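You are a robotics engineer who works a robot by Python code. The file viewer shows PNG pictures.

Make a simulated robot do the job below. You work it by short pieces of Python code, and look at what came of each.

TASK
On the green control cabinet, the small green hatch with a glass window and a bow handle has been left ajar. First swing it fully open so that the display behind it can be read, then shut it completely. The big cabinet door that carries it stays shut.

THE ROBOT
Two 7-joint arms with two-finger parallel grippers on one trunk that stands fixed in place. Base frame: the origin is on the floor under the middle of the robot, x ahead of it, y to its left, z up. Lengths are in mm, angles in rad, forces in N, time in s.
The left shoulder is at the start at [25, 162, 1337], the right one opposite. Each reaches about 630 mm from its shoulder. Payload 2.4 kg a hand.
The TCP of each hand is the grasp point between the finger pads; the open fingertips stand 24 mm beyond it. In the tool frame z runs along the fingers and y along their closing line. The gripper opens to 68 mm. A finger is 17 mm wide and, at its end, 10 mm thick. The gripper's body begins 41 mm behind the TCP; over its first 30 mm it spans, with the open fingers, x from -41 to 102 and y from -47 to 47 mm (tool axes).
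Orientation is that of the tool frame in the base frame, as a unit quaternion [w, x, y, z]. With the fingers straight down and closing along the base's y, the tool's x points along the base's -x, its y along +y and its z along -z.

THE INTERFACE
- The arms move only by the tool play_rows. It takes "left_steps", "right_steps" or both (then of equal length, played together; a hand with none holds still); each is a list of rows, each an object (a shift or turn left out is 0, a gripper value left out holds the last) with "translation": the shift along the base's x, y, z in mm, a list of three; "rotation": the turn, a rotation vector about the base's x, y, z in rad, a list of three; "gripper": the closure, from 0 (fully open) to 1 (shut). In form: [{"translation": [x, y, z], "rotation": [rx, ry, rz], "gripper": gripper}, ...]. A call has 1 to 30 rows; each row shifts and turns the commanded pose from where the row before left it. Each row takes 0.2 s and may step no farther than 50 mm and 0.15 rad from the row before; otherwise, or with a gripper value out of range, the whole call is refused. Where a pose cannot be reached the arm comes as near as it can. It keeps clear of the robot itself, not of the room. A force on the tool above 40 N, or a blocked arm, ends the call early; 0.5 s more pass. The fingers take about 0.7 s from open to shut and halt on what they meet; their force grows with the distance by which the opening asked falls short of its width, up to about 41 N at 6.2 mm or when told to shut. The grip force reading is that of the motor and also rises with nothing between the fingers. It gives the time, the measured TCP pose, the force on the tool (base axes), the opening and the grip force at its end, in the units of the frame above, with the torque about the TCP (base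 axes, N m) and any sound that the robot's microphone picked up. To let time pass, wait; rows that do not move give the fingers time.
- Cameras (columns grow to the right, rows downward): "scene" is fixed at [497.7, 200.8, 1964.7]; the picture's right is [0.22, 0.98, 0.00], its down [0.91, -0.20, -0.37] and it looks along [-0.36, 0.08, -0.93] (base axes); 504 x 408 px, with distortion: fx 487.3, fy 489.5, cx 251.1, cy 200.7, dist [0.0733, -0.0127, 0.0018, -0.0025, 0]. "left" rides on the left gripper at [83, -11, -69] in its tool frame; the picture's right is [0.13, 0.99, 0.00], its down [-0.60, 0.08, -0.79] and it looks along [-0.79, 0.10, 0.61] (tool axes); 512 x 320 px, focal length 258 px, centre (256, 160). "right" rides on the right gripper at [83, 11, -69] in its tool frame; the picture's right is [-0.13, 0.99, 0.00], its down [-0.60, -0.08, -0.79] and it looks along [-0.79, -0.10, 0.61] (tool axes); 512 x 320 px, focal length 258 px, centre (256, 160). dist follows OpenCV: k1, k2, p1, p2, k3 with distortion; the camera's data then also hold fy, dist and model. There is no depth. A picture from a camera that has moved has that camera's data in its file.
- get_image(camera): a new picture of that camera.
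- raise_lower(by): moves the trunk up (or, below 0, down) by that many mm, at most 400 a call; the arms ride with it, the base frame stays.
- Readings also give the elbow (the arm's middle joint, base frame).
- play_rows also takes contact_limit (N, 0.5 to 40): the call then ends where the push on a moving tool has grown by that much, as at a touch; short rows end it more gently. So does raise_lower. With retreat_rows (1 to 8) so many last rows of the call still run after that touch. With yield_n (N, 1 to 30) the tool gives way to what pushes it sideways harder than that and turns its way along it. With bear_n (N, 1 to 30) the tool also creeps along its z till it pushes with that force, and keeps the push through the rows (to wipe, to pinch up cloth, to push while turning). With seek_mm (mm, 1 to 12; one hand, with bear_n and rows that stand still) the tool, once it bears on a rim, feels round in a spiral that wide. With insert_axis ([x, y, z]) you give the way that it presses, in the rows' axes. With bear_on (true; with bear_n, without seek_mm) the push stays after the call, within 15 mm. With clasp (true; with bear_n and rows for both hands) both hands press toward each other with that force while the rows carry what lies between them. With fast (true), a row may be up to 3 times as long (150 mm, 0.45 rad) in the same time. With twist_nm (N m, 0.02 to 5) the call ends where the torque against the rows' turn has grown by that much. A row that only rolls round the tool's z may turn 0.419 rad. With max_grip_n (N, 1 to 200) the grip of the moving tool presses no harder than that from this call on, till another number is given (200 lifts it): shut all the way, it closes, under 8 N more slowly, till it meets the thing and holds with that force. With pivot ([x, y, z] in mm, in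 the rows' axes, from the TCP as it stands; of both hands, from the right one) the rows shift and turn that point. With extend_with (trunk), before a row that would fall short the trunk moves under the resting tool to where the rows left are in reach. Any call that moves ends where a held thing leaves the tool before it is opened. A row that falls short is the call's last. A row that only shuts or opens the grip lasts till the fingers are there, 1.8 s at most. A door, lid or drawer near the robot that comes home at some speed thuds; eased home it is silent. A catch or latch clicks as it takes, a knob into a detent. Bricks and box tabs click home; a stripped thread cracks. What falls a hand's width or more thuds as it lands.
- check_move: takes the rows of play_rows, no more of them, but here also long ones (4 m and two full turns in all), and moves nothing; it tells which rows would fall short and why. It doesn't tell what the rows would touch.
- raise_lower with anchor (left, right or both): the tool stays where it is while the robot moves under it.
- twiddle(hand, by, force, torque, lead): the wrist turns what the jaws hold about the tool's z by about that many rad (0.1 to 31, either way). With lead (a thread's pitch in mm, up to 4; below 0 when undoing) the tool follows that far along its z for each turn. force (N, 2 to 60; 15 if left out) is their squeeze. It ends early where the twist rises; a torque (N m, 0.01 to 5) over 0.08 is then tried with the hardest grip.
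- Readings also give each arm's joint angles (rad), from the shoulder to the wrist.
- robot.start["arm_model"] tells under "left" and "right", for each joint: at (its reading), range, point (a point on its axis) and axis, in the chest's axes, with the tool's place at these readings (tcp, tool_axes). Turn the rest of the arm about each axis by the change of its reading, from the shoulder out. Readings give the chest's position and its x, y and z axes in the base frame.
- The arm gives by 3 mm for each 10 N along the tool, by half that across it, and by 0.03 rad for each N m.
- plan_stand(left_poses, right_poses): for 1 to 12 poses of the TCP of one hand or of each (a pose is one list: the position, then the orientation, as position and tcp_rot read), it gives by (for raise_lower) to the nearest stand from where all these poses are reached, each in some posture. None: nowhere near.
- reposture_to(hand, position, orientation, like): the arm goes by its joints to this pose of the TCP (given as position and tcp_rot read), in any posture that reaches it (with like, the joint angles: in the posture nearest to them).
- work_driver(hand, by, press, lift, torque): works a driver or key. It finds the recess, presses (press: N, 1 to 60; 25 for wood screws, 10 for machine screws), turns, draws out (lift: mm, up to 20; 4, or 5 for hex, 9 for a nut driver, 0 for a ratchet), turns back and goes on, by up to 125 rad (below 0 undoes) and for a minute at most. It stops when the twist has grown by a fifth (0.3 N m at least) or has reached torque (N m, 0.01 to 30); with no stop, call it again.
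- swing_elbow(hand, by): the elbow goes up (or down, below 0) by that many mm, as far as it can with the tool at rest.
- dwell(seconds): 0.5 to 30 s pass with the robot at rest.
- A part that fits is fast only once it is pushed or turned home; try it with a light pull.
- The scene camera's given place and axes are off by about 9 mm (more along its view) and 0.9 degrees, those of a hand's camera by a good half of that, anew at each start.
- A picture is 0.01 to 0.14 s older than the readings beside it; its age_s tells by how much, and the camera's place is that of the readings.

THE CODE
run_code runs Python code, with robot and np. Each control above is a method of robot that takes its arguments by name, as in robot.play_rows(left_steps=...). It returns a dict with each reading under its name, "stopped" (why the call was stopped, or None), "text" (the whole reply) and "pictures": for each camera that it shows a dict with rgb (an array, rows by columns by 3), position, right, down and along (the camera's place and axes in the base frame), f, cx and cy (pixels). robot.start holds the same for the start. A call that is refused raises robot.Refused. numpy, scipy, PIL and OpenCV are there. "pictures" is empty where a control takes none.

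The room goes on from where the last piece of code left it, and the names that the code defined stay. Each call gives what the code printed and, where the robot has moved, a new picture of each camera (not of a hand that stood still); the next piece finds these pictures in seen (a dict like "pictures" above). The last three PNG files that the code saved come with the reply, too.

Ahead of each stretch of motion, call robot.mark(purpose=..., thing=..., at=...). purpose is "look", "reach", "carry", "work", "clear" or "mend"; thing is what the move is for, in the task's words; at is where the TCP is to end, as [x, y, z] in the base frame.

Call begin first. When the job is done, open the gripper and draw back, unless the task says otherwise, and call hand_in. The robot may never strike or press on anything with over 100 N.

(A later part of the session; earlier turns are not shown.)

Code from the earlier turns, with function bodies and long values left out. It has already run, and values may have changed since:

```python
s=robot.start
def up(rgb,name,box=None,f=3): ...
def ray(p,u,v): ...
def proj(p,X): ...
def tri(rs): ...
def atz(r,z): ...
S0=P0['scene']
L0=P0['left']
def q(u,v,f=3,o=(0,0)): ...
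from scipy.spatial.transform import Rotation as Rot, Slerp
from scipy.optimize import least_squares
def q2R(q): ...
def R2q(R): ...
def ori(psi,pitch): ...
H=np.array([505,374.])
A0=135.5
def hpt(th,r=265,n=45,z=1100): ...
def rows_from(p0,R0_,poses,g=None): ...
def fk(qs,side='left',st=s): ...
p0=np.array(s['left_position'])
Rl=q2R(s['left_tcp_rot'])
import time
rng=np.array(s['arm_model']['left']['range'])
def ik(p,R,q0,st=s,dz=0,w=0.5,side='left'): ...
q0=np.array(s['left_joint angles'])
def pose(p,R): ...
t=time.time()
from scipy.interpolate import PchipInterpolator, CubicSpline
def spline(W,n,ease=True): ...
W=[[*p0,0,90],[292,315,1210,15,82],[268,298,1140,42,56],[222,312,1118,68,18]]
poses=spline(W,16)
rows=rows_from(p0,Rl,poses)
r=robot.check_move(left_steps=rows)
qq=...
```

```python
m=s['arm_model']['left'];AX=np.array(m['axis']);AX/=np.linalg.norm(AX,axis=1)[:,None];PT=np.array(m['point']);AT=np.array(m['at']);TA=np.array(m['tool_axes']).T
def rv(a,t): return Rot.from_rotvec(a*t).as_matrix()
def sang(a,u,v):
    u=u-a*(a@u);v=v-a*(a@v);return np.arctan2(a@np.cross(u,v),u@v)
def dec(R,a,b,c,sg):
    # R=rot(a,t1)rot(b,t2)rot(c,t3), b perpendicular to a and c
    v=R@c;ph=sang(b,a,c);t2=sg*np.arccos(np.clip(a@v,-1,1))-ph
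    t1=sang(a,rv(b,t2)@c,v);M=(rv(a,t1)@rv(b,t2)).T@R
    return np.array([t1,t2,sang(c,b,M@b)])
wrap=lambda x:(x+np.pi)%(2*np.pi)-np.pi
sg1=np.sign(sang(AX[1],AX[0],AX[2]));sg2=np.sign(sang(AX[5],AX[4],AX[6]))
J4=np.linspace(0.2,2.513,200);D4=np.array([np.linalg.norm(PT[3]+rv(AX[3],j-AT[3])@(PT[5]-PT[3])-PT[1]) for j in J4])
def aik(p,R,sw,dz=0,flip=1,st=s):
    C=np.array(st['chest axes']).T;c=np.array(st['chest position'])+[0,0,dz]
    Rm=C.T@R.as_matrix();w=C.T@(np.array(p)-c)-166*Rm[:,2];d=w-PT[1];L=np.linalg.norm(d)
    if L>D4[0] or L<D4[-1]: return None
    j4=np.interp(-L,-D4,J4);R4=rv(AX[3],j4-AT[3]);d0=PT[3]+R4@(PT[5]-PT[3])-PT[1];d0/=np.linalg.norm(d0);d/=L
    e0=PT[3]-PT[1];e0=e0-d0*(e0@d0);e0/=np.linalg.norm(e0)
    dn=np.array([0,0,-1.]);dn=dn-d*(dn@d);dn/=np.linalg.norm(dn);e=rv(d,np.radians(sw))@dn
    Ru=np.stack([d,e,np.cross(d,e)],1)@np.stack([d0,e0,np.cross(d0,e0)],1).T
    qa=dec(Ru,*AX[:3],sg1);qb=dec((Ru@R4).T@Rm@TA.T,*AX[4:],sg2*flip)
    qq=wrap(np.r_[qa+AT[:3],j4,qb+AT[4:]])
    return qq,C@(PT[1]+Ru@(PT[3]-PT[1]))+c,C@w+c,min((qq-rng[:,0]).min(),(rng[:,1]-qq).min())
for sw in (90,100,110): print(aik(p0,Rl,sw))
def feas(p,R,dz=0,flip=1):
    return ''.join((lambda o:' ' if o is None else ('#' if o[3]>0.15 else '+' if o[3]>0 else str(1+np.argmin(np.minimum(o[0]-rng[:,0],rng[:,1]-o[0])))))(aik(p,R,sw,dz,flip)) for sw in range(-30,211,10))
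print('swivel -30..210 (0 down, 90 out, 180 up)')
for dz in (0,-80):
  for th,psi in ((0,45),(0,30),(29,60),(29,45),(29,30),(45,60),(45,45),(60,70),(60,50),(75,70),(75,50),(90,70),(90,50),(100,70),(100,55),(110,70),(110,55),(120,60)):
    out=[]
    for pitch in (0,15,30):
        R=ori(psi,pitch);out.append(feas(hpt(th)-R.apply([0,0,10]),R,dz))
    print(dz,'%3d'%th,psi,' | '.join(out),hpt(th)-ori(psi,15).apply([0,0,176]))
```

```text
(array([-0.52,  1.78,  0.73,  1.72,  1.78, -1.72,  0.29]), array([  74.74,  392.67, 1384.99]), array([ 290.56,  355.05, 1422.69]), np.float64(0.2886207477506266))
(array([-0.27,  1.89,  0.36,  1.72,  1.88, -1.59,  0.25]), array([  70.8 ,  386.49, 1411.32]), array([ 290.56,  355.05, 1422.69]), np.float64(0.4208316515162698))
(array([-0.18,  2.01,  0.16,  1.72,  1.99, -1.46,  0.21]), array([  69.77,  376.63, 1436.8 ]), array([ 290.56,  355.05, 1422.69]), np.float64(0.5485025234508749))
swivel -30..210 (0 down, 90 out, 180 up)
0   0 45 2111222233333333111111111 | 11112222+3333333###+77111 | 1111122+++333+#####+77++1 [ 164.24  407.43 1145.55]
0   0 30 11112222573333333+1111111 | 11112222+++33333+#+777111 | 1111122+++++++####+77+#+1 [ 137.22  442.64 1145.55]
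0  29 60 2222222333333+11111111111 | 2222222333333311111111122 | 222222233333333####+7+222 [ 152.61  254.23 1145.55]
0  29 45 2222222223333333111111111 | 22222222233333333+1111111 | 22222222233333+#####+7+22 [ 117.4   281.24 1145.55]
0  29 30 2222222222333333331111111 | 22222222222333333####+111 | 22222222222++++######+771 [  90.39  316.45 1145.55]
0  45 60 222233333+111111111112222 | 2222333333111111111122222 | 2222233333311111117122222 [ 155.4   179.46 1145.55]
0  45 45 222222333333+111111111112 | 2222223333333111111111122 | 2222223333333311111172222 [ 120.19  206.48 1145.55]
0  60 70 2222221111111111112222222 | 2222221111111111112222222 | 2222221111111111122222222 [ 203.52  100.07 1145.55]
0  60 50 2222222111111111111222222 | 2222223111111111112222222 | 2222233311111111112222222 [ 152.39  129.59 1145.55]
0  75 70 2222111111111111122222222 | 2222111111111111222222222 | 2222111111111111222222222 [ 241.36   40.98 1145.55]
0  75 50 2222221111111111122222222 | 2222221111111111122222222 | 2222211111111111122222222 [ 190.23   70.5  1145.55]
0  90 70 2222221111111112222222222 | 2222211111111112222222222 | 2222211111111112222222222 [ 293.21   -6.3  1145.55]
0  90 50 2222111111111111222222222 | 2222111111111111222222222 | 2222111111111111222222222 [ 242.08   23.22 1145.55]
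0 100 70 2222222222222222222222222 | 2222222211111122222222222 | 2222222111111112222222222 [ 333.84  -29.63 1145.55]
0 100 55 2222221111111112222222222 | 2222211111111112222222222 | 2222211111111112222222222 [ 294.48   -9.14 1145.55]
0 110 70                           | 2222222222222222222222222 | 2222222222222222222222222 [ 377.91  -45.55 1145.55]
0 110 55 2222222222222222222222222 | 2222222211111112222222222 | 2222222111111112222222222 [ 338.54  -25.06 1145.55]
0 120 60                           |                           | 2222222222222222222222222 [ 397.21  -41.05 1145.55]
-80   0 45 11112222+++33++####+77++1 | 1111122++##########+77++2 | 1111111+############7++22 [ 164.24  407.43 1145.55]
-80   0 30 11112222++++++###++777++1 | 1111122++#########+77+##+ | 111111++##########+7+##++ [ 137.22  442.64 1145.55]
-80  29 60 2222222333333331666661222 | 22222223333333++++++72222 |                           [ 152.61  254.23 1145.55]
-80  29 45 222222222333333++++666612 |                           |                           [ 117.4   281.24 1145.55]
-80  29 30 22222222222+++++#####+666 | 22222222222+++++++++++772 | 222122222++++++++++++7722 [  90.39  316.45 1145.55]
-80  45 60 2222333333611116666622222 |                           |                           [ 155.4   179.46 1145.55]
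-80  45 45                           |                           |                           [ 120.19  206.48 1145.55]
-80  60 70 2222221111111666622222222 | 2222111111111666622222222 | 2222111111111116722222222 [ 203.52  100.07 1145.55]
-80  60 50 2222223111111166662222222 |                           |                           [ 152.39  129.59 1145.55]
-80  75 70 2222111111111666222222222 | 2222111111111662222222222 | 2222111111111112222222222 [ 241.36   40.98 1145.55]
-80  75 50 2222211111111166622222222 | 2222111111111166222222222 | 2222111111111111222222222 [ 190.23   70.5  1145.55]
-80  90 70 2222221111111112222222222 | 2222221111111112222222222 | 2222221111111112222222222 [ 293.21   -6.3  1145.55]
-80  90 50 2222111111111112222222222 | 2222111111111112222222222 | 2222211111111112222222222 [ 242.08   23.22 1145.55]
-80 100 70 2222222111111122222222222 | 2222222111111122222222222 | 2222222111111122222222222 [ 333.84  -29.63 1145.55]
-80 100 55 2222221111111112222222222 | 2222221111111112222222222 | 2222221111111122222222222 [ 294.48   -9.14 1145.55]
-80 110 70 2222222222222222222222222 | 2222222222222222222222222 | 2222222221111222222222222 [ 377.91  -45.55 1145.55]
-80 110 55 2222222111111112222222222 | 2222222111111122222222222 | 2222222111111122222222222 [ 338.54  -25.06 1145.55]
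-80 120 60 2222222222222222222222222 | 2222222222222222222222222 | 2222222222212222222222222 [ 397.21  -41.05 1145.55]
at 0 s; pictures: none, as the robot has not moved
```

```python
SG1=sg1; sg1=-SG1
for flip in (1,-1):
 for dz in (0,-80):
  print('flip',flip,'dz',dz)
  for th,psi in ((0,45),(0,30),(29,75),(29,60),(29,45),(29,30),(45,60),(45,45),(60,70),(60,50),(75,70),(75,50),(90,70),(90,50),(100,70),(100,55),(110,70),(110,55),(120,60)):
    out=[]
    for pitch in (0,15,30):
        R=ori(psi,pitch);out.append(feas(hpt(th)-R.apply([0,0,10]),R,dz,flip))
    R=ori(psi,0);o=aik(hpt(th)-R.apply([0,0,10]),R,60,dz,flip)
    print(dz,'%3d'%th,psi,' | '.join(out),None if o is None else (o[0],o[1].round()))
```

```text
.64, -1.37,  2.25, -0.97, -2.33,  1.39]), array([ 147.,  284., 1090.]))
-80  90 70 22+#+66666666666663333332 | 22++6666666666666++333333 | 22+666666666666++#+333333 (array([ 0.87,  0.24, -1.34,  1.62, -0.76, -2.5 ,  1.49]), array([ 207.,  194., 1105.]))
-80  90 50 2+####+666666666663333333 | 2+###+66666666666++333332 | 22+#+6666666666+#++333333 (array([ 0.78,  0.41, -1.37,  1.95, -0.83, -2.29,  1.43]), array([ 185.,  234., 1095.]))
-80 100 70 22++++6666666666663333332 | 222++666666666666++333332 | 222+66666666666+##+333333 (array([ 0.95,  0.08, -1.32,  1.3 , -0.65, -2.36,  1.59]), array([ 220.,  156., 1119.]))
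-80 100 55 22+###+666666666663333332 | 22+##+6666666666+++333333 | 22+#+666666666++##+333333 (array([ 0.88,  0.23, -1.34,  1.61, -0.73, -2.24,  1.51]), array([ 208.,  192., 1106.]))
-80 110 70 222++++6666666666+3333332 | 222+++6666666666++3333332 | 222++666666666++##+333333 (array([ 1.04, -0.12, -1.29,  0.85, -0.55, -2.14,  1.71]), array([ 228.,  109., 1142.]))
-80 110 55 22++###++66666666+3333332 | 22++##+66666666++++333332 | 222+++6666666++###+333333 (array([ 0.95,  0.09, -1.31,  1.3 , -0.65, -2.08,  1.59]), array([ 220.,  160., 1119.]))
-80 120 60 2222+++###+++++#++3333332 | 222+++##++++++###+3333332 | 222++#+++++++#####+333332 (array([ 1.08, -0.19, -1.26,  0.63, -0.56, -1.84,  1.75]), array([ 229.,   93., 1153.]))
flip -1 dz 0
0   0 45 #####7############3333333 | ####+7555++####+133333355 | 555577++55555551155333++5 (array([-0.42,  0.64,  0.42,  1.56,  1.94,  0.47, -1.15]), array([ -35.,  313., 1159.]))
0   0 30 ###################333333 | ########++5###+111+333333 | +#####+77+##+51111+#++++# (array([-0.45,  0.63,  0.56,  1.44,  0.7 ,  0.2 ,  0.08]), array([ -41.,  315., 1163.]))
0  29 75 2+########++6665663333333 | 2+########++6555333333333 | 2+######++555553333333333 (array([-0.28,  0.73, -0.28,  1.97,  2.17,  1.78, -1.42]), array([  -6.,  316., 1155.]))
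0  29 60 22+###########+6665333333 | 22+###########+5533333333 | 27++++++++555553333333333 (array([-0.54,  0.62, -0.03,  2.06,  2.03,  1.35, -1.4 ]), array([ -59.,  300., 1158.]))
0  29 45 222+#############++333333 | 22+555+########++33333333 | 5555555555555511155355555 (array([-0.71,  0.43,  0.24,  2.08,  1.89,  0.81, -1.34]), array([-101.,  267., 1160.]))
0  29 30 2+++###########++##333333 | ++++##+755##++11111+33333 | ++###+7++5555111111#+++++ (array([-0.75,  0.28,  0.48,  2.03,  1.51,  0.29, -0.96]), array([-117.,  241., 1159.]))
0  45 60 2+#######++66666666333333 | 2+#######++66656633333333 | 2++++++++++55555333333333 (array([-0.24,  0.8 , -0.62,  2.12,  2.05,  1.86, -1.4 ]), array([  -1.,  323., 1160.]))
0  45 45 22+##########+66666633333 | 22++++++++++++++633333333 | 255++++++++++555333333333 (array([-0.61,  0.66, -0.24,  2.19,  1.88,  1.34, -1.37]), array([ -69.,  305., 1167.]))
0  60 70 +####+6666666666663333332 | +####+6666666666633333332 | 2+##+6666666666++33333333 (array([ 0.41,  0.66, -1.26,  1.94,  2.3 ,  2.41, -1.37]), array([ 109.,  290., 1152.]))
0  60 50 +#######+6666666663333332 | +#######+6666666633333333 | 2++++++++6655566333333333 (array([ 0.15,  0.81, -1.16,  2.12,  2.09,  2.05, -1.39]), array([  58.,  320., 1159.]))
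0  75 70 +###+66666666666663333322 | 2+##+66666666666633333332 | 2+#+66666666666+++3333333 (array([ 0.63,  0.42, -1.41,  1.69,  2.44,  2.47, -1.33]), array([ 159.,  236., 1153.]))
0  75 50 +######+66666666663333322 | +#####+666666666633333332 | +####++66666666++33333333 (array([ 0.51,  0.59, -1.44,  1.94,  2.24,  2.23, -1.4 ]), array([ 128.,  274., 1151.]))
0  90 70 2++#++6666666666663333322 | 2++#+66666666666++3333332 | 2+++66666666666+#+3333332 (array([ 0.76,  0.16, -1.42,  1.3 ,  2.56,  2.36, -1.28]), array([ 189.,  175., 1164.]))
0  90 50 ++#####+66666666633333322 | 2+####+666666666+33333332 | 2+###++6665666++++3333333 (array([ 0.67,  0.36, -1.46,  1.65,  2.37,  2.17, -1.39]), array([ 166.,  222., 1153.]))
0 100 70 22++++6666666666633333322 | 22++++6666566666++3333332 | 22+++666656666+##+3333332 (array([ 0.85, -0.04, -1.39,  0.91,  2.63,  2.18, -1.21]), array([ 202.,  127., 1180.]))
0 100 55 2++####+66665666633333322 | 2++###++6665666+++3333332 | 22+##++665566++##+3333332 (array([ 0.77,  0.15, -1.42,  1.29,  2.48,  2.11, -1.33]), array([ 190.,  173., 1164.]))
0 110 70                           | 222++++++555+++#++3333322 | 222+++++555+++###+3333332 None
0 110 55 22++####+++555+++33333322 | 22++####++555++##+3333332 | 22++###+5555+####+3333332 (array([ 0.85, -0.03, -1.38,  0.91,  2.53,  1.92, -1.26]), array([ 203.,  130., 1180.]))
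0 120 60                           |                           | 222+++#+555+#####+3333332 None
flip -1 dz -80
-80   0 45 ####+55+#####+1111++35555 | ++++775555555111111++5555 | 555577++####111111555+++# (array([-0.55,  0.71,  0.62,  1.85,  2.55,  0.55, -1.7 ]), array([ -50.,  331., 1102.]))
-80   0 30 ########75###+11111##++++ | ######+77##55111111+##### | ++###+77++#+11111111##### (array([-0.6 ,  0.69,  0.76,  1.74,  2.95,  0.11, -2.06]), array([ -61.,  329., 1106.]))
-80  29 75 2+#######++66666633333333 | 2+++++++++665563333333333 | 7+++++++5555+133333333333 (array([-0.3 ,  0.83, -0.11,  2.28,  2.26,  1.88, -1.69]), array([  -4.,  337., 1094.]))
-80  29 60 22+++++++++++++6333333333 | 27+++++++++++515533333333 |                           (array([-0.61,  0.7 ,  0.16,  2.38,  2.24,  1.44, -1.68]), array([ -61.,  319., 1096.]))
-80  29 45 22+55+++++++++111+3333533 |                           |                           (array([-0.79,  0.49,  0.43,  2.41,  2.3 ,  0.89, -1.71]), array([-109.,  284., 1098.]))
-80  29 30 ++++##++5##++111111+#+666 | ++++++7++55511111111+++++ | +++++7+++++111111111+++++ (array([-0.84,  0.33,  0.66,  2.35,  2.55,  0.35, -1.88]), array([-129.,  256., 1097.]))
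-80  45 60 2+++++++++666666663333333 |                           |                           (array([-0.24,  0.89, -0.48,  2.46,  2.11,  1.96, -1.69]), array([   5.,  341., 1097.]))
-80  45 45                           |                           |                           None
-80  60 70 +####+6666666666663333333 | 2++++66666666666633333333 | 2+++666666666666+33333333 (array([ 0.52,  0.73, -1.18,  2.25,  2.12,  2.51, -1.79]), array([ 125.,  303., 1091.]))
-80  60 50 +++++++++6666666663333333 |                           |                           (array([ 0.23,  0.89, -1.08,  2.46,  2.08,  2.15, -1.71]), array([  72.,  334., 1095.]))
-80  75 70 2+##+66666666666663333333 | 2+##+666666666666+3333333 | 22+6666666666666++3333333 (array([ 0.75,  0.47, -1.33,  1.98,  2.21,  2.59, -1.78]), array([ 177.,  249., 1094.]))
-80  75 50 +#####+666666666663333333 | 2+++++66666666666+3333332 | 2++++6666666666+++3333333 (array([ 0.63,  0.64, -1.37,  2.25,  2.17,  2.33, -1.75]), array([ 147.,  284., 1090.]))
-80  90 70 22+#+66666666666663333332 | 22++6666666666666++333333 | 22+666666666666++#+333333 (array([ 0.87,  0.24, -1.34,  1.62,  2.38,  2.5 , -1.66]), array([ 207.,  194., 1105.]))
-80  90 50 2+####+666666666663333333 | 2+###+66666666666++333332 | 22+#+6666666666+#++333333 (array([ 0.78,  0.41, -1.37,  1.95,  2.31,  2.29, -1.71]), array([ 185.,  234., 1095.]))
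-80 100 70 22++++6666666666663333332 | 222++666666666666++333332 | 222+66666666666+##+333333 (array([ 0.95,  0.08, -1.32,  1.3 ,  2.49,  2.36, -1.55]), array([ 220.,  156., 1119.]))
-80 100 55 22+###+666666666663333332 | 22+##+6666666666+++333333 | 22+#+666666666++##+333333 (array([ 0.88,  0.23, -1.34,  1.61,  2.41,  2.24, -1.63]), array([ 208.,  192., 1106.]))
-80 110 70 222++++6666656666+3333332 | 222+++6666566666++3333332 | 222++666656666++##+333333 (array([ 1.04, -0.12, -1.29,  0.85,  2.59,  2.14, -1.43]), array([ 228.,  109., 1142.]))
-80 110 55 22++###++66656666+3333332 | 22++##+66665666++++333332 | 222+++6665666++###+333333 (array([ 0.95,  0.09, -1.31,  1.3 ,  2.49,  2.08, -1.56]), array([ 220.,  160., 1119.]))
-80 120 60 2222+++###+555+#++3333332 | 222+++##++555+###+3333332 | 222++#++555++#####+333332 (array([ 1.08, -0.19, -1.26,  0.63,  2.58,  1.84, -1.39]), array([ 229.,   93., 1153.]))
at 0 s; pictures: none, as the robot has not moved
```

```python
# tool outline points (tool frame)
TP=np.array([[x,y,24] for x in(-9,9) for y in(-44,44)]+[[x,y,z] for x in(-41,102) for y in(-47,47) for z in(-41,-71)]+[[-70,y,z] for y in(-25,25) for z in(-75,-110)]+[[110,y,-90] for y in (-35,15)],float)
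def hatch_dist(X,th=29,Wd=320,H_=None):
    H_=H if H_ is None else H_
    a=np.radians(A0+th);e=np.array([np.cos(a),np.sin(a)]);n=np.array([-np.sin(a),np.cos(a)])
    u=(X[:,:2]-H_)@e;v=(X[:,:2]-H_)@n;z=X[:,2]
    def box(lo,hi):
        P=np.stack([u,v,z],1);return np.linalg.norm(np.maximum(0,np.maximum(np.array(lo)-P,P-np.array(hi))),axis=1)
    return np.minimum(np.minimum(box([0,0,964],[Wd,11,1233]),box([45,0,1010],[230,22,1190])),box([240,0,1030],[Wd,55,1170])).min()
for (pt,psi,pi_,sw) in (([205,325,1120],62,10,50),([200,330,1115],55,8,55),([212,318,1120],68,10,50)):
    o=aik(pt,ori(psi,pi_),sw);print(o)
    qt=o[0]
    for t in np.linspace(0,1,16):
        P,M=fk(q0+(qt-q0)*t);X=P[-1]+TP@M.T
        print(round(t,2),P[-1].round(),M[:,2],'elb',P[3].round(),'wr',P[5].round(),round(hatch_dist(X)))
```

```text
(array([-0.53,  0.68, -0.28,  2.4 , -1.02, -1.74,  1.55]), array([ -53.55,  307.93, 1162.02]), array([ 128.23,  180.65, 1148.84]), np.float64(0.11483945376506055))
0.0 [ 284.  352. 1259.] [ 0.  0. -1.] elb [  64.  387. 1414.] wr [ 283.  352. 1425.] 24
0.07 [ 277.  375. 1227.] [-0.02  0.12 -0.99] elb [  62.  393. 1394.] wr [ 281.  355. 1392.] 2
0.13 [ 270.  393. 1199.] [-0.04  0.23 -0.97] elb [  59.  398. 1374.] wr [ 277.  356. 1360.] 0
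0.2 [ 263.  408. 1173.] [-0.04  0.33 -0.94] elb [  55.  400. 1354.] wr [ 270.  353. 1329.] 9
0.27 [ 257.  419. 1150.] [-0.03  0.43 -0.9 ] elb [  49.  402. 1333.] wr [ 263.  348. 1300.] 0
0.33 [ 251.  425. 1130.] [-0.01  0.51 -0.86] elb [  43.  401. 1314.] wr [ 253.  340. 1272.] 0
0.4 [ 247.  428. 1113.] [ 0.03  0.59 -0.81] elb [  36.  399. 1294.] wr [ 242.  330. 1247.] 0
0.47 [ 243.  426. 1099.] [ 0.08  0.65 -0.75] elb [  28.  395. 1275.] wr [ 230.  317. 1224.] 0
0.53 [ 241.  420. 1089.] [ 0.14  0.7  -0.7 ] elb [  20.  389. 1257.] wr [ 218.  303. 1204.] 0
0.6 [ 238.  411. 1082.] [ 0.2   0.75 -0.63] elb [  10.  382. 1240.] wr [ 204.  288. 1187.] 0
0.67 [ 235.  400. 1079.] [ 0.27  0.78 -0.57] elb [   0.  373. 1223.] wr [ 191.  271. 1173.] 0
0.73 [ 232.  386. 1079.] [ 0.33  0.8  -0.5 ] elb [ -10.  363. 1208.] wr [ 177.  253. 1162.] 0
0.8 [ 228.  371. 1084.] [ 0.38  0.82 -0.42] elb [ -21.  351. 1195.] wr [ 164.  235. 1154.] 0
0.87 [ 222.  355. 1092.] [ 0.43  0.84 -0.34] elb [ -32.  338. 1182.] wr [ 151.  216. 1150.] 1
0.93 [ 215.  340. 1105.] [ 0.45  0.85 -0.26] elb [ -43.  323. 1171.] wr [ 139.  198. 1148.] 20
1.0 [ 205.  325. 1120.] [ 0.46  0.87 -0.17] elb [ -54.  308. 1162.] wr [ 128.  181. 1149.] 38
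(array([-0.71,  0.62, -0.15,  2.39, -1.09, -1.49,  1.61]), array([ -87.59,  299.22, 1173.68]), array([ 105.69,  195.34, 1138.12]), np.float64(0.12280075366581356))
0.0 [ 284.  352. 1259.] [ 0.  0. -1.] elb [  64.  387. 1414.] wr [ 283.  352. 1425.] 24
0.07 [ 280.  374. 1225.] [-0.01  0.11 -0.99] elb [  62.  393. 1393.] wr [ 281.  355. 1390.] 2
0.13 [ 275.  392. 1195.] [-0.01  0.22 -0.98] elb [  59.  398. 1372.] wr [ 277.  356. 1357.] 0
0.2 [ 270.  407. 1167.] [-0.    0.32 -0.95] elb [  54.  401. 1351.] wr [ 270.  354. 1324.] 9
0.27 [ 265.  417. 1142.] [ 0.02  0.41 -0.91] elb [  48.  402. 1330.] wr [ 261.  349. 1294.] 0
0.33 [ 260.  423. 1121.] [ 0.06  0.49 -0.87] elb [  40.  401. 1309.] wr [ 250.  342. 1265.] 0
0.4 [ 255.  425. 1102.] [ 0.1   0.56 -0.82] elb [  31.  398. 1289.] wr [ 238.  332. 1239.] 0
0.47 [ 251.  423. 1088.] [ 0.16  0.61 -0.77] elb [  21.  394. 1271.] wr [ 224.  321. 1216.] 0
0.53 [ 246.  418. 1077.] [ 0.23  0.66 -0.72] elb [   9.  387. 1253.] wr [ 209.  308. 1195.] 0
0.6 [ 242.  409. 1069.] [ 0.29  0.7  -0.65] elb [  -3.  379. 1237.] wr [ 193.  294. 1178.] 0
0.67 [ 238.  399. 1067.] [ 0.36  0.73 -0.59] elb [ -17.  370. 1222.] wr [ 178.  278. 1164.] 0
0.73 [ 232.  386. 1068.] [ 0.42  0.75 -0.51] elb [ -30.  358. 1209.] wr [ 162.  262. 1153.] 0
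0.8 [ 226.  372. 1074.] [ 0.48  0.77 -0.43] elb [ -45.  346. 1197.] wr [ 147.  245. 1145.] 0
0.87 [ 219.  358. 1084.] [ 0.52  0.78 -0.34] elb [ -59.  331. 1187.] wr [ 132.  228. 1140.] 0
0.93 [ 210.  344. 1097.] [ 0.55  0.8  -0.24] elb [ -74.  316. 1180.] wr [ 118.  211. 1137.] 14
1.0 [ 200.  330. 1115.] [ 0.57  0.81 -0.14] elb [ -88.  299. 1174.] wr [ 106.  195. 1138.] 31
(array([-0.31,  0.74, -0.46,  2.34, -0.97, -1.98,  1.56]), array([ -14.6 ,  314.87, 1155.23]), array([ 150.74,  166.42, 1148.84]), np.float64(0.031210806100996358))
0.0 [ 284.  352. 1259.] [ 0.  0. -1.] elb [  64.  387. 1414.] wr [ 283.  352. 1425.] 24
0.07 [ 275.  377. 1229.] [-0.04  0.12 -0.99] elb [  61.  393. 1395.] wr [ 281.  356. 1394.] 1
0.13 [ 265.  397. 1202.] [-0.07  0.24 -0.97] elb [  58.  397. 1376.] wr [ 276.  358. 1363.] 0
0.2 [ 257.  414. 1178.] [-0.09  0.35 -0.93] elb [  54.  400. 1357.] wr [ 271.  356. 1333.] 6
0.27 [ 249.  426. 1157.] [-0.09  0.45 -0.89] elb [  50.  402. 1337.] wr [ 264.  351. 1305.] 0
0.33 [ 243.  433. 1139.] [-0.08  0.54 -0.84] elb [  46.  401. 1318.] wr [ 256.  343. 1277.] 0
0.4 [ 238.  436. 1123.] [-0.06  0.63 -0.78] elb [  41.  399. 1298.] wr [ 248.  332. 1252.] 0
0.47 [ 235.  435. 1110.] [-0.02  0.7  -0.72] elb [  35.  396. 1280.] wr [ 238.  319. 1229.] 0
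0.53 [ 234.  430. 1100.] [ 0.04  0.76 -0.65] elb [  30.  391. 1261.] wr [ 228.  304. 1209.] 0
0.6 [ 233.  420. 1093.] [ 0.09  0.8  -0.59] elb [  24.  384. 1243.] wr [ 217.  287. 1191.] 0
0.67 [ 232.  408. 1090.] [ 0.16  0.84 -0.52] elb [  18.  376. 1226.] wr [ 206.  268. 1176.] 0
0.73 [ 231.  392. 1089.] [ 0.22  0.86 -0.45] elb [  11.  366. 1210.] wr [ 194.  249. 1165.] 0
0.8 [ 229.  375. 1092.] [ 0.28  0.88 -0.38] elb [   5.  355. 1195.] wr [ 183.  228. 1156.] 0
0.87 [ 225.  356. 1099.] [ 0.32  0.89 -0.31] elb [  -2.  343. 1180.] wr [ 172.  207. 1150.] 4
0.93 [ 220.  337. 1108.] [ 0.35  0.9  -0.24] elb [  -8.  329. 1167.] wr [ 161.  187. 1148.] 26
1.0 [ 212.  318. 1120.] [ 0.37  0.91 -0.17] elb [ -15.  315. 1155.] wr [ 151.  166. 1149.] 47
at 0 s; pictures: none, as the robot has not moved
```

```python
def wpath(W,n):
    return [(p+R.apply([0,0,166]),R) for p,R in spline(W,n)]
w0=p0-Rl.apply([0,0,166])
cands={
'a':[[*w0,0,90],[275,325,1350,0,80],[235,290,1260,8,62],[175,245,1180,28,33],[125,190,1140,56,10]],
'b':[[*w0,0,90],[270,325,1355,3,82],[220,290,1275,14,62],[165,245,1195,33,34],[120,192,1140,56,10]],
'c':[[*w0,0,90],[265,330,1355,3,82],[205,295,1270,12,60],[145,255,1185,30,30],[105,205,1135,50,8]],
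}
def arcposes(lst,pitch,z=1105):
    return [(hpt(th,z=z)-ori(psi,pitch).apply([0,0,10]),ori(psi,pitch)) for th,psi in lst]
for k,W in cands.items():
    poses=wpath(W,16);rows=rows_from(p0,Rl,poses)
    print(k,max(np.linalg.norm(r['translation']) for r in rows),max(np.linalg.norm(r['rotation']) for r in rows))
    for p,R in poses:
        print('  ',p.round(),round(hatch_dist(p+R.apply(TP))),round(np.linalg.norm(p-R.apply([0,0,166])-[24,162,1337])))
    print(robot.check_move(left_steps=rows)['text'])
    more=arcposes([(29,56),(38,54),(48,52),(58,52),(68,54),(78,56),(88,58),(98,60),(108,60)],10)
    print(robot.check_move(left_steps=rows_from(p0,Rl,poses+more))['text'])
```

```text
a 29.00182699903393 0.15969373497984252
   [ 293.  350. 1245.] 24 334
   [ 297.  341. 1223.] 23 321
   [ 302.  330. 1197.] 29 306
   [ 306.  319. 1172.] 38 292
   [ 309.  311. 1149.] 40 279
   [ 311.  305. 1128.] 45 267
   [ 312.  300. 1111.] 51 257
   [ 313.  299. 1099.] 53 249
   [ 312.  301. 1092.] 50 242
   [ 307.  305. 1089.] 46 237
   [ 298.  311. 1090.] 39 233
   [ 284.  315. 1092.] 28 230
   [ 267.  320. 1097.] 15 227
   [ 246.  324. 1102.] 20 226
   [ 227.  325. 1108.] 27 224
   [ 216.  326. 1111.] 31 223
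left hand would fall short: row 12, 13, 14, 15, 16 (row 12: joint 1 at its end (1 is at the shoulder); short by 9.0 mm and 0.087 rad; another posture of the arm reaches the last pose; with extend_with the robot looks for a place from which the rows are in reach)
left hand would fall short: row 12, 13, 14, 15, 16, 17, 18, 19, 20, 21, 22, 23, 24, 25 (row 12: joint 1 at its end (1 is at the shoulder); short by 9.0 mm and 0.087 rad; another posture of the arm reaches the last pose; with extend_with the robot looks for a place from which the rows are in reach)
b 26.643804329742288 0.14660766593445015
   [ 291.  350. 1246.] 24 333
   [ 291.  341. 1226.] 25 320
   [ 293.  331. 1201.] 28 303
   [ 294.  321. 1179.] 34 287
   [ 295.  315. 1158.] 39 270
   [ 295.  311. 1141.] 42 254
   [ 296.  309. 1128.] 44 241
   [ 296.  309. 1117.] 43 232
   [ 294.  311. 1109.] 35 224
   [ 289.  315. 1104.] 30 220
   [ 281.  320. 1102.] 23 217
   [ 270.  323. 1102.] 12 216
   [ 255.  326. 1103.] 13 216
   [ 237.  328. 1106.] 19 218
   [ 220.  328. 1109.] 26 220
   [ 211.  328. 1111.] 30 221
every row is in reach
every row is in reach
c 26.034894699819457 0.14746079967271417
   [ 290.  351. 1246.] 23 333
   [ 289.  344. 1225.] 23 319
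   [ 288.  335. 1201.] 23 302
   [ 288.  327. 1178.] 26 285
   [ 287.  320. 1159.] 30 267
   [ 287.  316. 1143.] 34 251
   [ 286.  313. 1129.] 36 237
   [ 286.  312. 1118.] 36 227
   [ 285.  315. 1110.] 28 221
   [ 281.  319. 1105.] 24 217
   [ 274.  325. 1102.] 17 216
   [ 264.  329. 1102.] 7 215
   [ 251.  331. 1104.] 7 216
   [ 234.  332. 1107.] 13 218
   [ 219.  332. 1110.] 20 221
   [ 211.  331. 1112.] 24 222
every row is in reach
every row is in reach
at 0 s; pictures: scene
```

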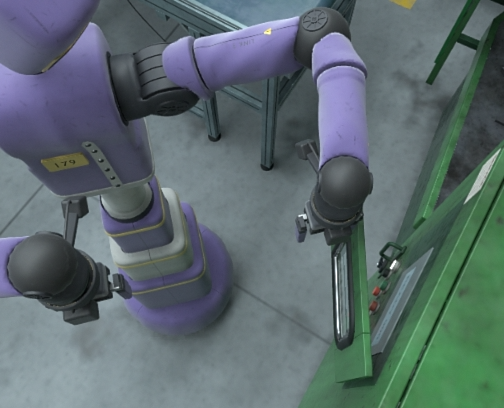

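```python
cands={
'd':[[*w0,0,90],[268,318,1358,2,82],[215,280,1275,11,62],[158,237,1190,29,33],[120,180,1140,55,10]],
'e':[[*w0,0,90],[265,318,1358,2,82],[208,282,1272,10,61],[148,240,1186,27,31],[112,186,1138,52,9]],
'f':[[*w0,0,90],[262,320,1355,2,82],[200,285,1265,9,60],[138,245,1180,24,30],[108,190,1135,50,8]],
}
for k,W in cands.items():
    poses=wpath(W,17);rows=rows_from(p0,Rl,poses)
    print(k,max(np.linalg.norm(r['translation']) for r in rows),max(np.linalg.norm(r['rotation']) for r in rows))
    print([round(hatch_dist(p+R.apply(TP))) for p,R in poses],[round(np.linalg.norm(p-R.apply([0,0,166])-[24,162,1337])) for p,R in poses],poses[-1][0])
    print(robot.check_move(left_steps=rows_from(p0,Rl,poses+more))['text'])
```

```text
d 25.695658866557963 0.14248886203130343
[25, 29, 31, 37, 44, 49, 53, 55, 51, 46, 43, 34, 26, 26, 32, 38, 42] [333, 318, 300, 284, 267, 251, 237, 227, 219, 215, 213, 212, 213, 215, 217, 219, 220] [ 213.77  313.91 1111.17]
every row is in reach
e 25.481074393898652 0.14364807335153906
[25, 30, 30, 34, 41, 46, 50, 52, 49, 45, 42, 34, 26, 26, 30, 36, 40] [332, 317, 299, 281, 265, 249, 235, 225, 217, 212, 211, 210, 211, 213, 216, 218, 219] [ 212.94  315.2  1112.03]
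every row is in reach
f 25.763303274041274 0.1466336808540289
[25, 28, 26, 30, 36, 41, 45, 48, 45, 43, 41, 34, 27, 27, 30, 35, 38] [332, 317, 298, 281, 264, 248, 234, 224, 216, 212, 210, 211, 213, 215, 218, 220, 221] [ 213.66  315.93 1111.9 ]
every row is in reach
at 0 s; pictures: scene
```

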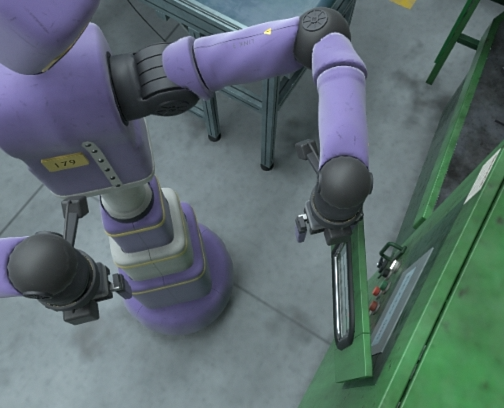

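```python
poses=wpath(cands['d'],17)
g=np.linspace(0.05,0.45,11).tolist()
robot.mark(purpose='reach',thing='bow handle of the small green hatch',at=[float(v) for v in poses[10][0]])
r=robot.play_rows(left_steps=rows_from(p0,Rl,poses[:11],g));print(r['text'])
cmd=poses[10];r1=r
print(cmd[0],R2q(cmd[1]))
```

```text
time_s: 3.2
left_position: [282.1, 300.0, 1099.7]
left_tcp_rot: [0.43, -0.197, 0.876, 0.094]
left_contact_force: [-0.5, 0.0, -0.2]
left_moment: [-0.01, -0.02, 0.0]
left_opening: 36.9
left_grip_force: 0.0
left_joint angles: [-0.55, 0.843, 0.124, 2.447, -0.012, -1.22, 1.087]
left_elbow: [-39.0, 343.5, 1190.1]
right_position: [326.9, 13.7, 1310.5]
right_tcp_rot: [-0.001, -0.001, 1.0, -0.001]
right_contact_force: [0.4, -0.3, 0.0]
right_moment: [0.04, -0.03, -0.04]
right_opening: 68.0
right_grip_force: 0.1
right_joint angles: [1.974, 0.229, -1.496, 1.499, -1.204, 1.752, -1.822]
right_elbow: [245.8, -191.4, 1427.6]
left joints allow a turn about the tool's z of: [4.712, -2.094]
trunk travel left (down, up): [-550.0, 300.0]
chest position: [8.6, 2.3, 1337.2]
chest axes: [[0.9998, 0.0, -0.0219], [0.0, 1.0, -0.0017], [0.0219, 0.0017, 0.9998]]
[ 285.08  301.46 1100.43] [np.float64(0.43026939989038504), np.float64(-0.19739059188739316), np.float64(0.8754966791687251), np.float64(0.0970090847129629)]
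at 3 s; pictures: scene, left
```

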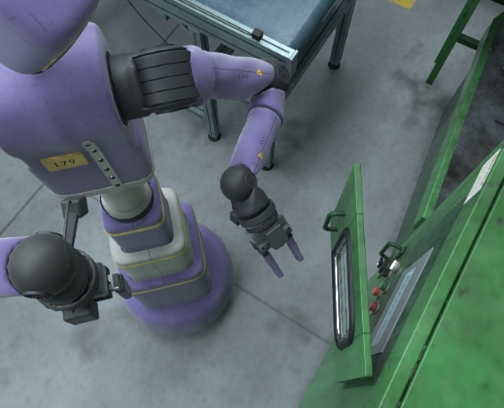

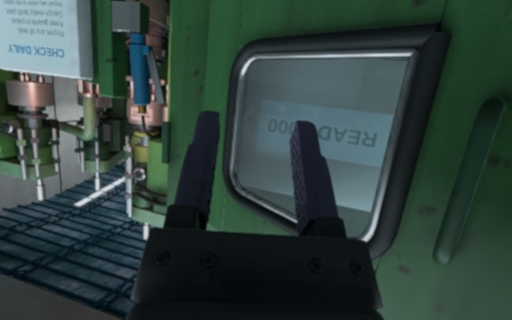

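```python
S1=seen['scene'];L1=seen['left']
up(S1['rgb'],'a.png',(300,150,390,260),10)
im=np.clip(L1['rgb'].astype(float)*2.2,0,255).astype(np.uint8)
up(im,'b.png',(340,0,512,320),4)
up(S1['rgb'],'c.png',(240,200,330,290),10)
print({a:b for a,b in L1.items() if a!='rgb'})
Rm=q2R(r1['left_tcp_rot']);pm=np.array(r1['left_position'])
tips=pm+Rm.apply([[0,-23.5,24],[0,23.5,24]])
print((proj(S1,tips)-[240,200])*10, proj(L1,tips))
```

```text
{'position': array([ 192.7,  244.8, 1076.5]), 'right': array([-0.5 ,  0.86, -0.1 ]), 'down': array([-0.27, -0.04,  0.96]), 'along': array([0.83, 0.51, 0.25]), 'f': 258.2, 'cx': 256.0, 'cy': 160.0, 'age_s': 0.042}
[[342.56 775.4 ]
 [540.06 620.4 ]] [[207.26 107.73]
 [305.75 117.18]]
at 3 s; pictures: a.png, b.png, c.png
```

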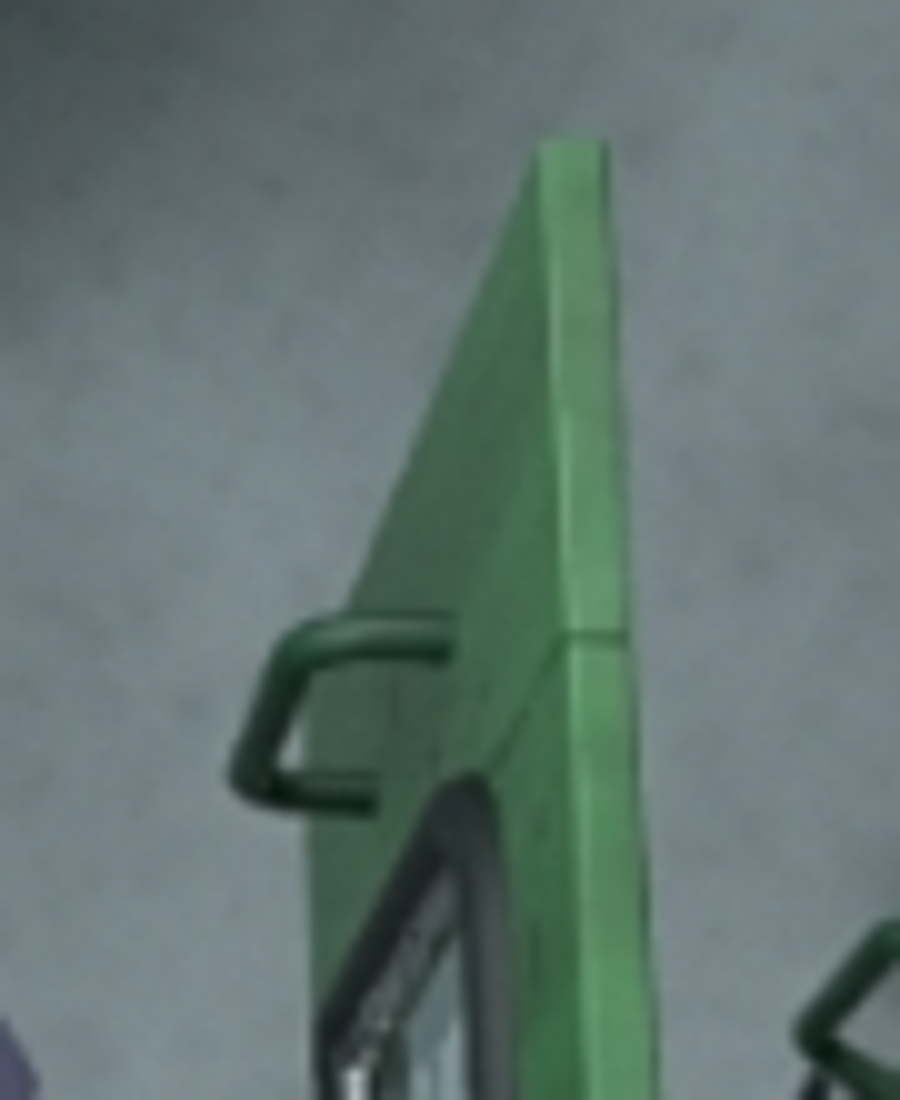

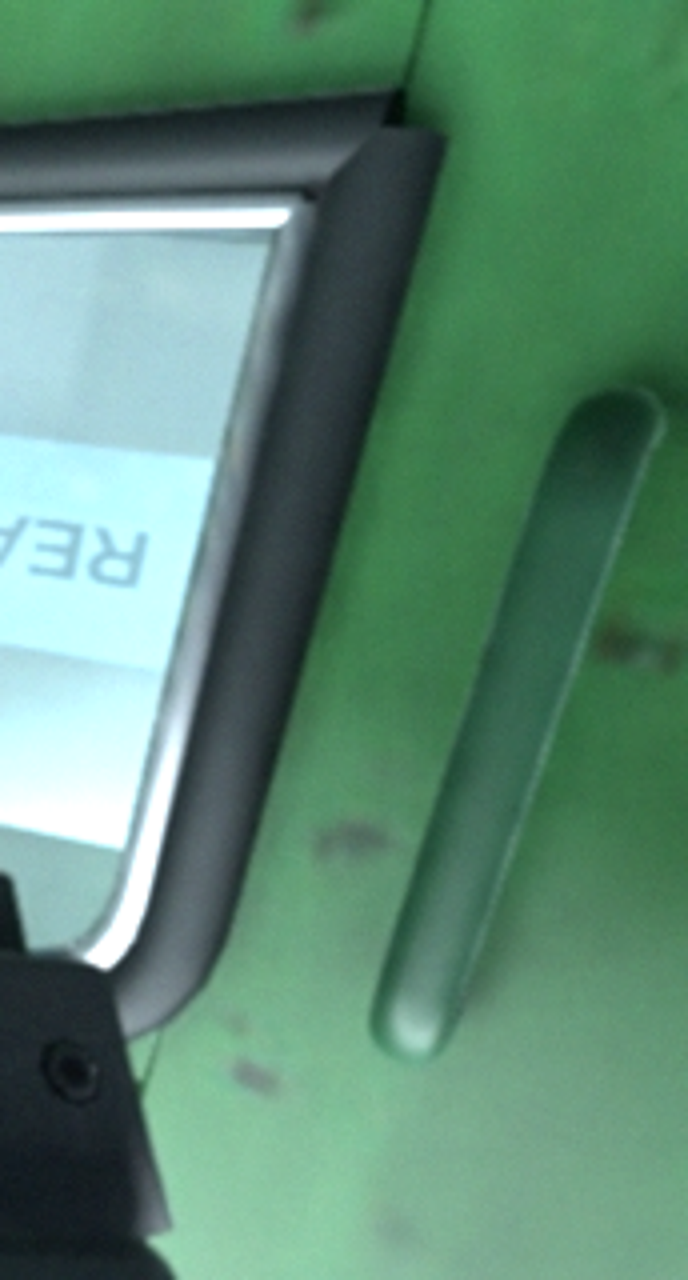

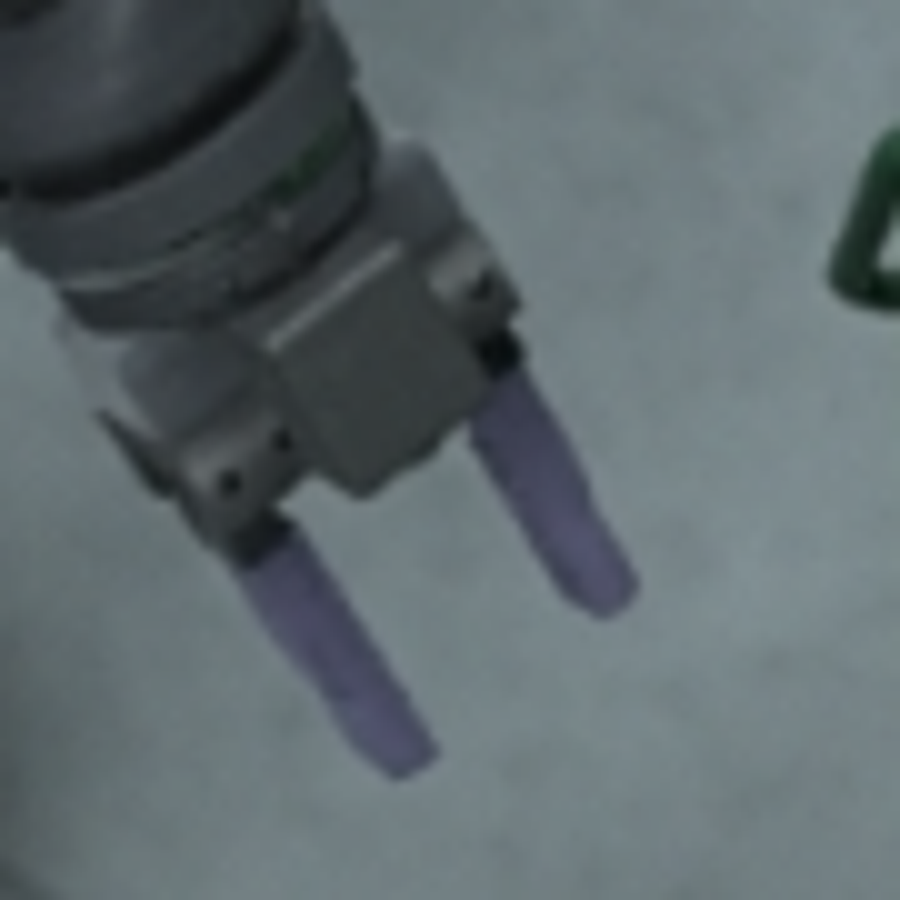

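```python
im=np.clip(L1['rgb'].astype(float)*2.2,0,255).astype(np.uint8)
up(im,'a.png',(160,20,400,300),5)
up(np.clip(L0['rgb'].astype(float)*1.5,0,255).astype(np.uint8),'b.png',(120,80,470,240),4)
up(S1['rgb'],'c.png',(320,300,400,400),10)
S1c=dict(S1);S1c['cx']+=6.9;S1c['cy']-=0.5
print('top',tri([ray(S1c,*q(300,645,10,(300,150))),ray(L1,*q(412,1025,4,(340,0)))]))
print('bot',tri([ray(S1c,*q(252,782,10,(300,150))),ray(L1,*q(612,430,4,(340,0)))]))
for px in ((540,140),(608,140),(565,637),(628,637)): print(atz(ray(S1c,*q(*px,10,(300,150))),1240))
print(tri([ray(S1c,*q(565,637,10,(300,150))),ray(L0,*q(1135,410))]))
```

```text
top (array([ 236.92,  391.52, 1147.36]), [np.float64(4.222183736248173), np.float64(4.222183736248116)])
bot (array([ 236.93,  391.88, 1072.73]), [np.float64(3.7279625957856477), np.float64(3.727962595785597)])
[ 186.21  433.46 1240.  ]
[ 188.68  444.35 1240.  ]
[ 270.46  411.93 1240.  ]
[ 272.63  421.61 1240.  ]
(array([ 276.07,  405.46, 1254.35]), [np.float64(2.371463790945559), np.float64(2.3714637909455587)])
at 3 s; pictures: a.png, b.png, c.png
```

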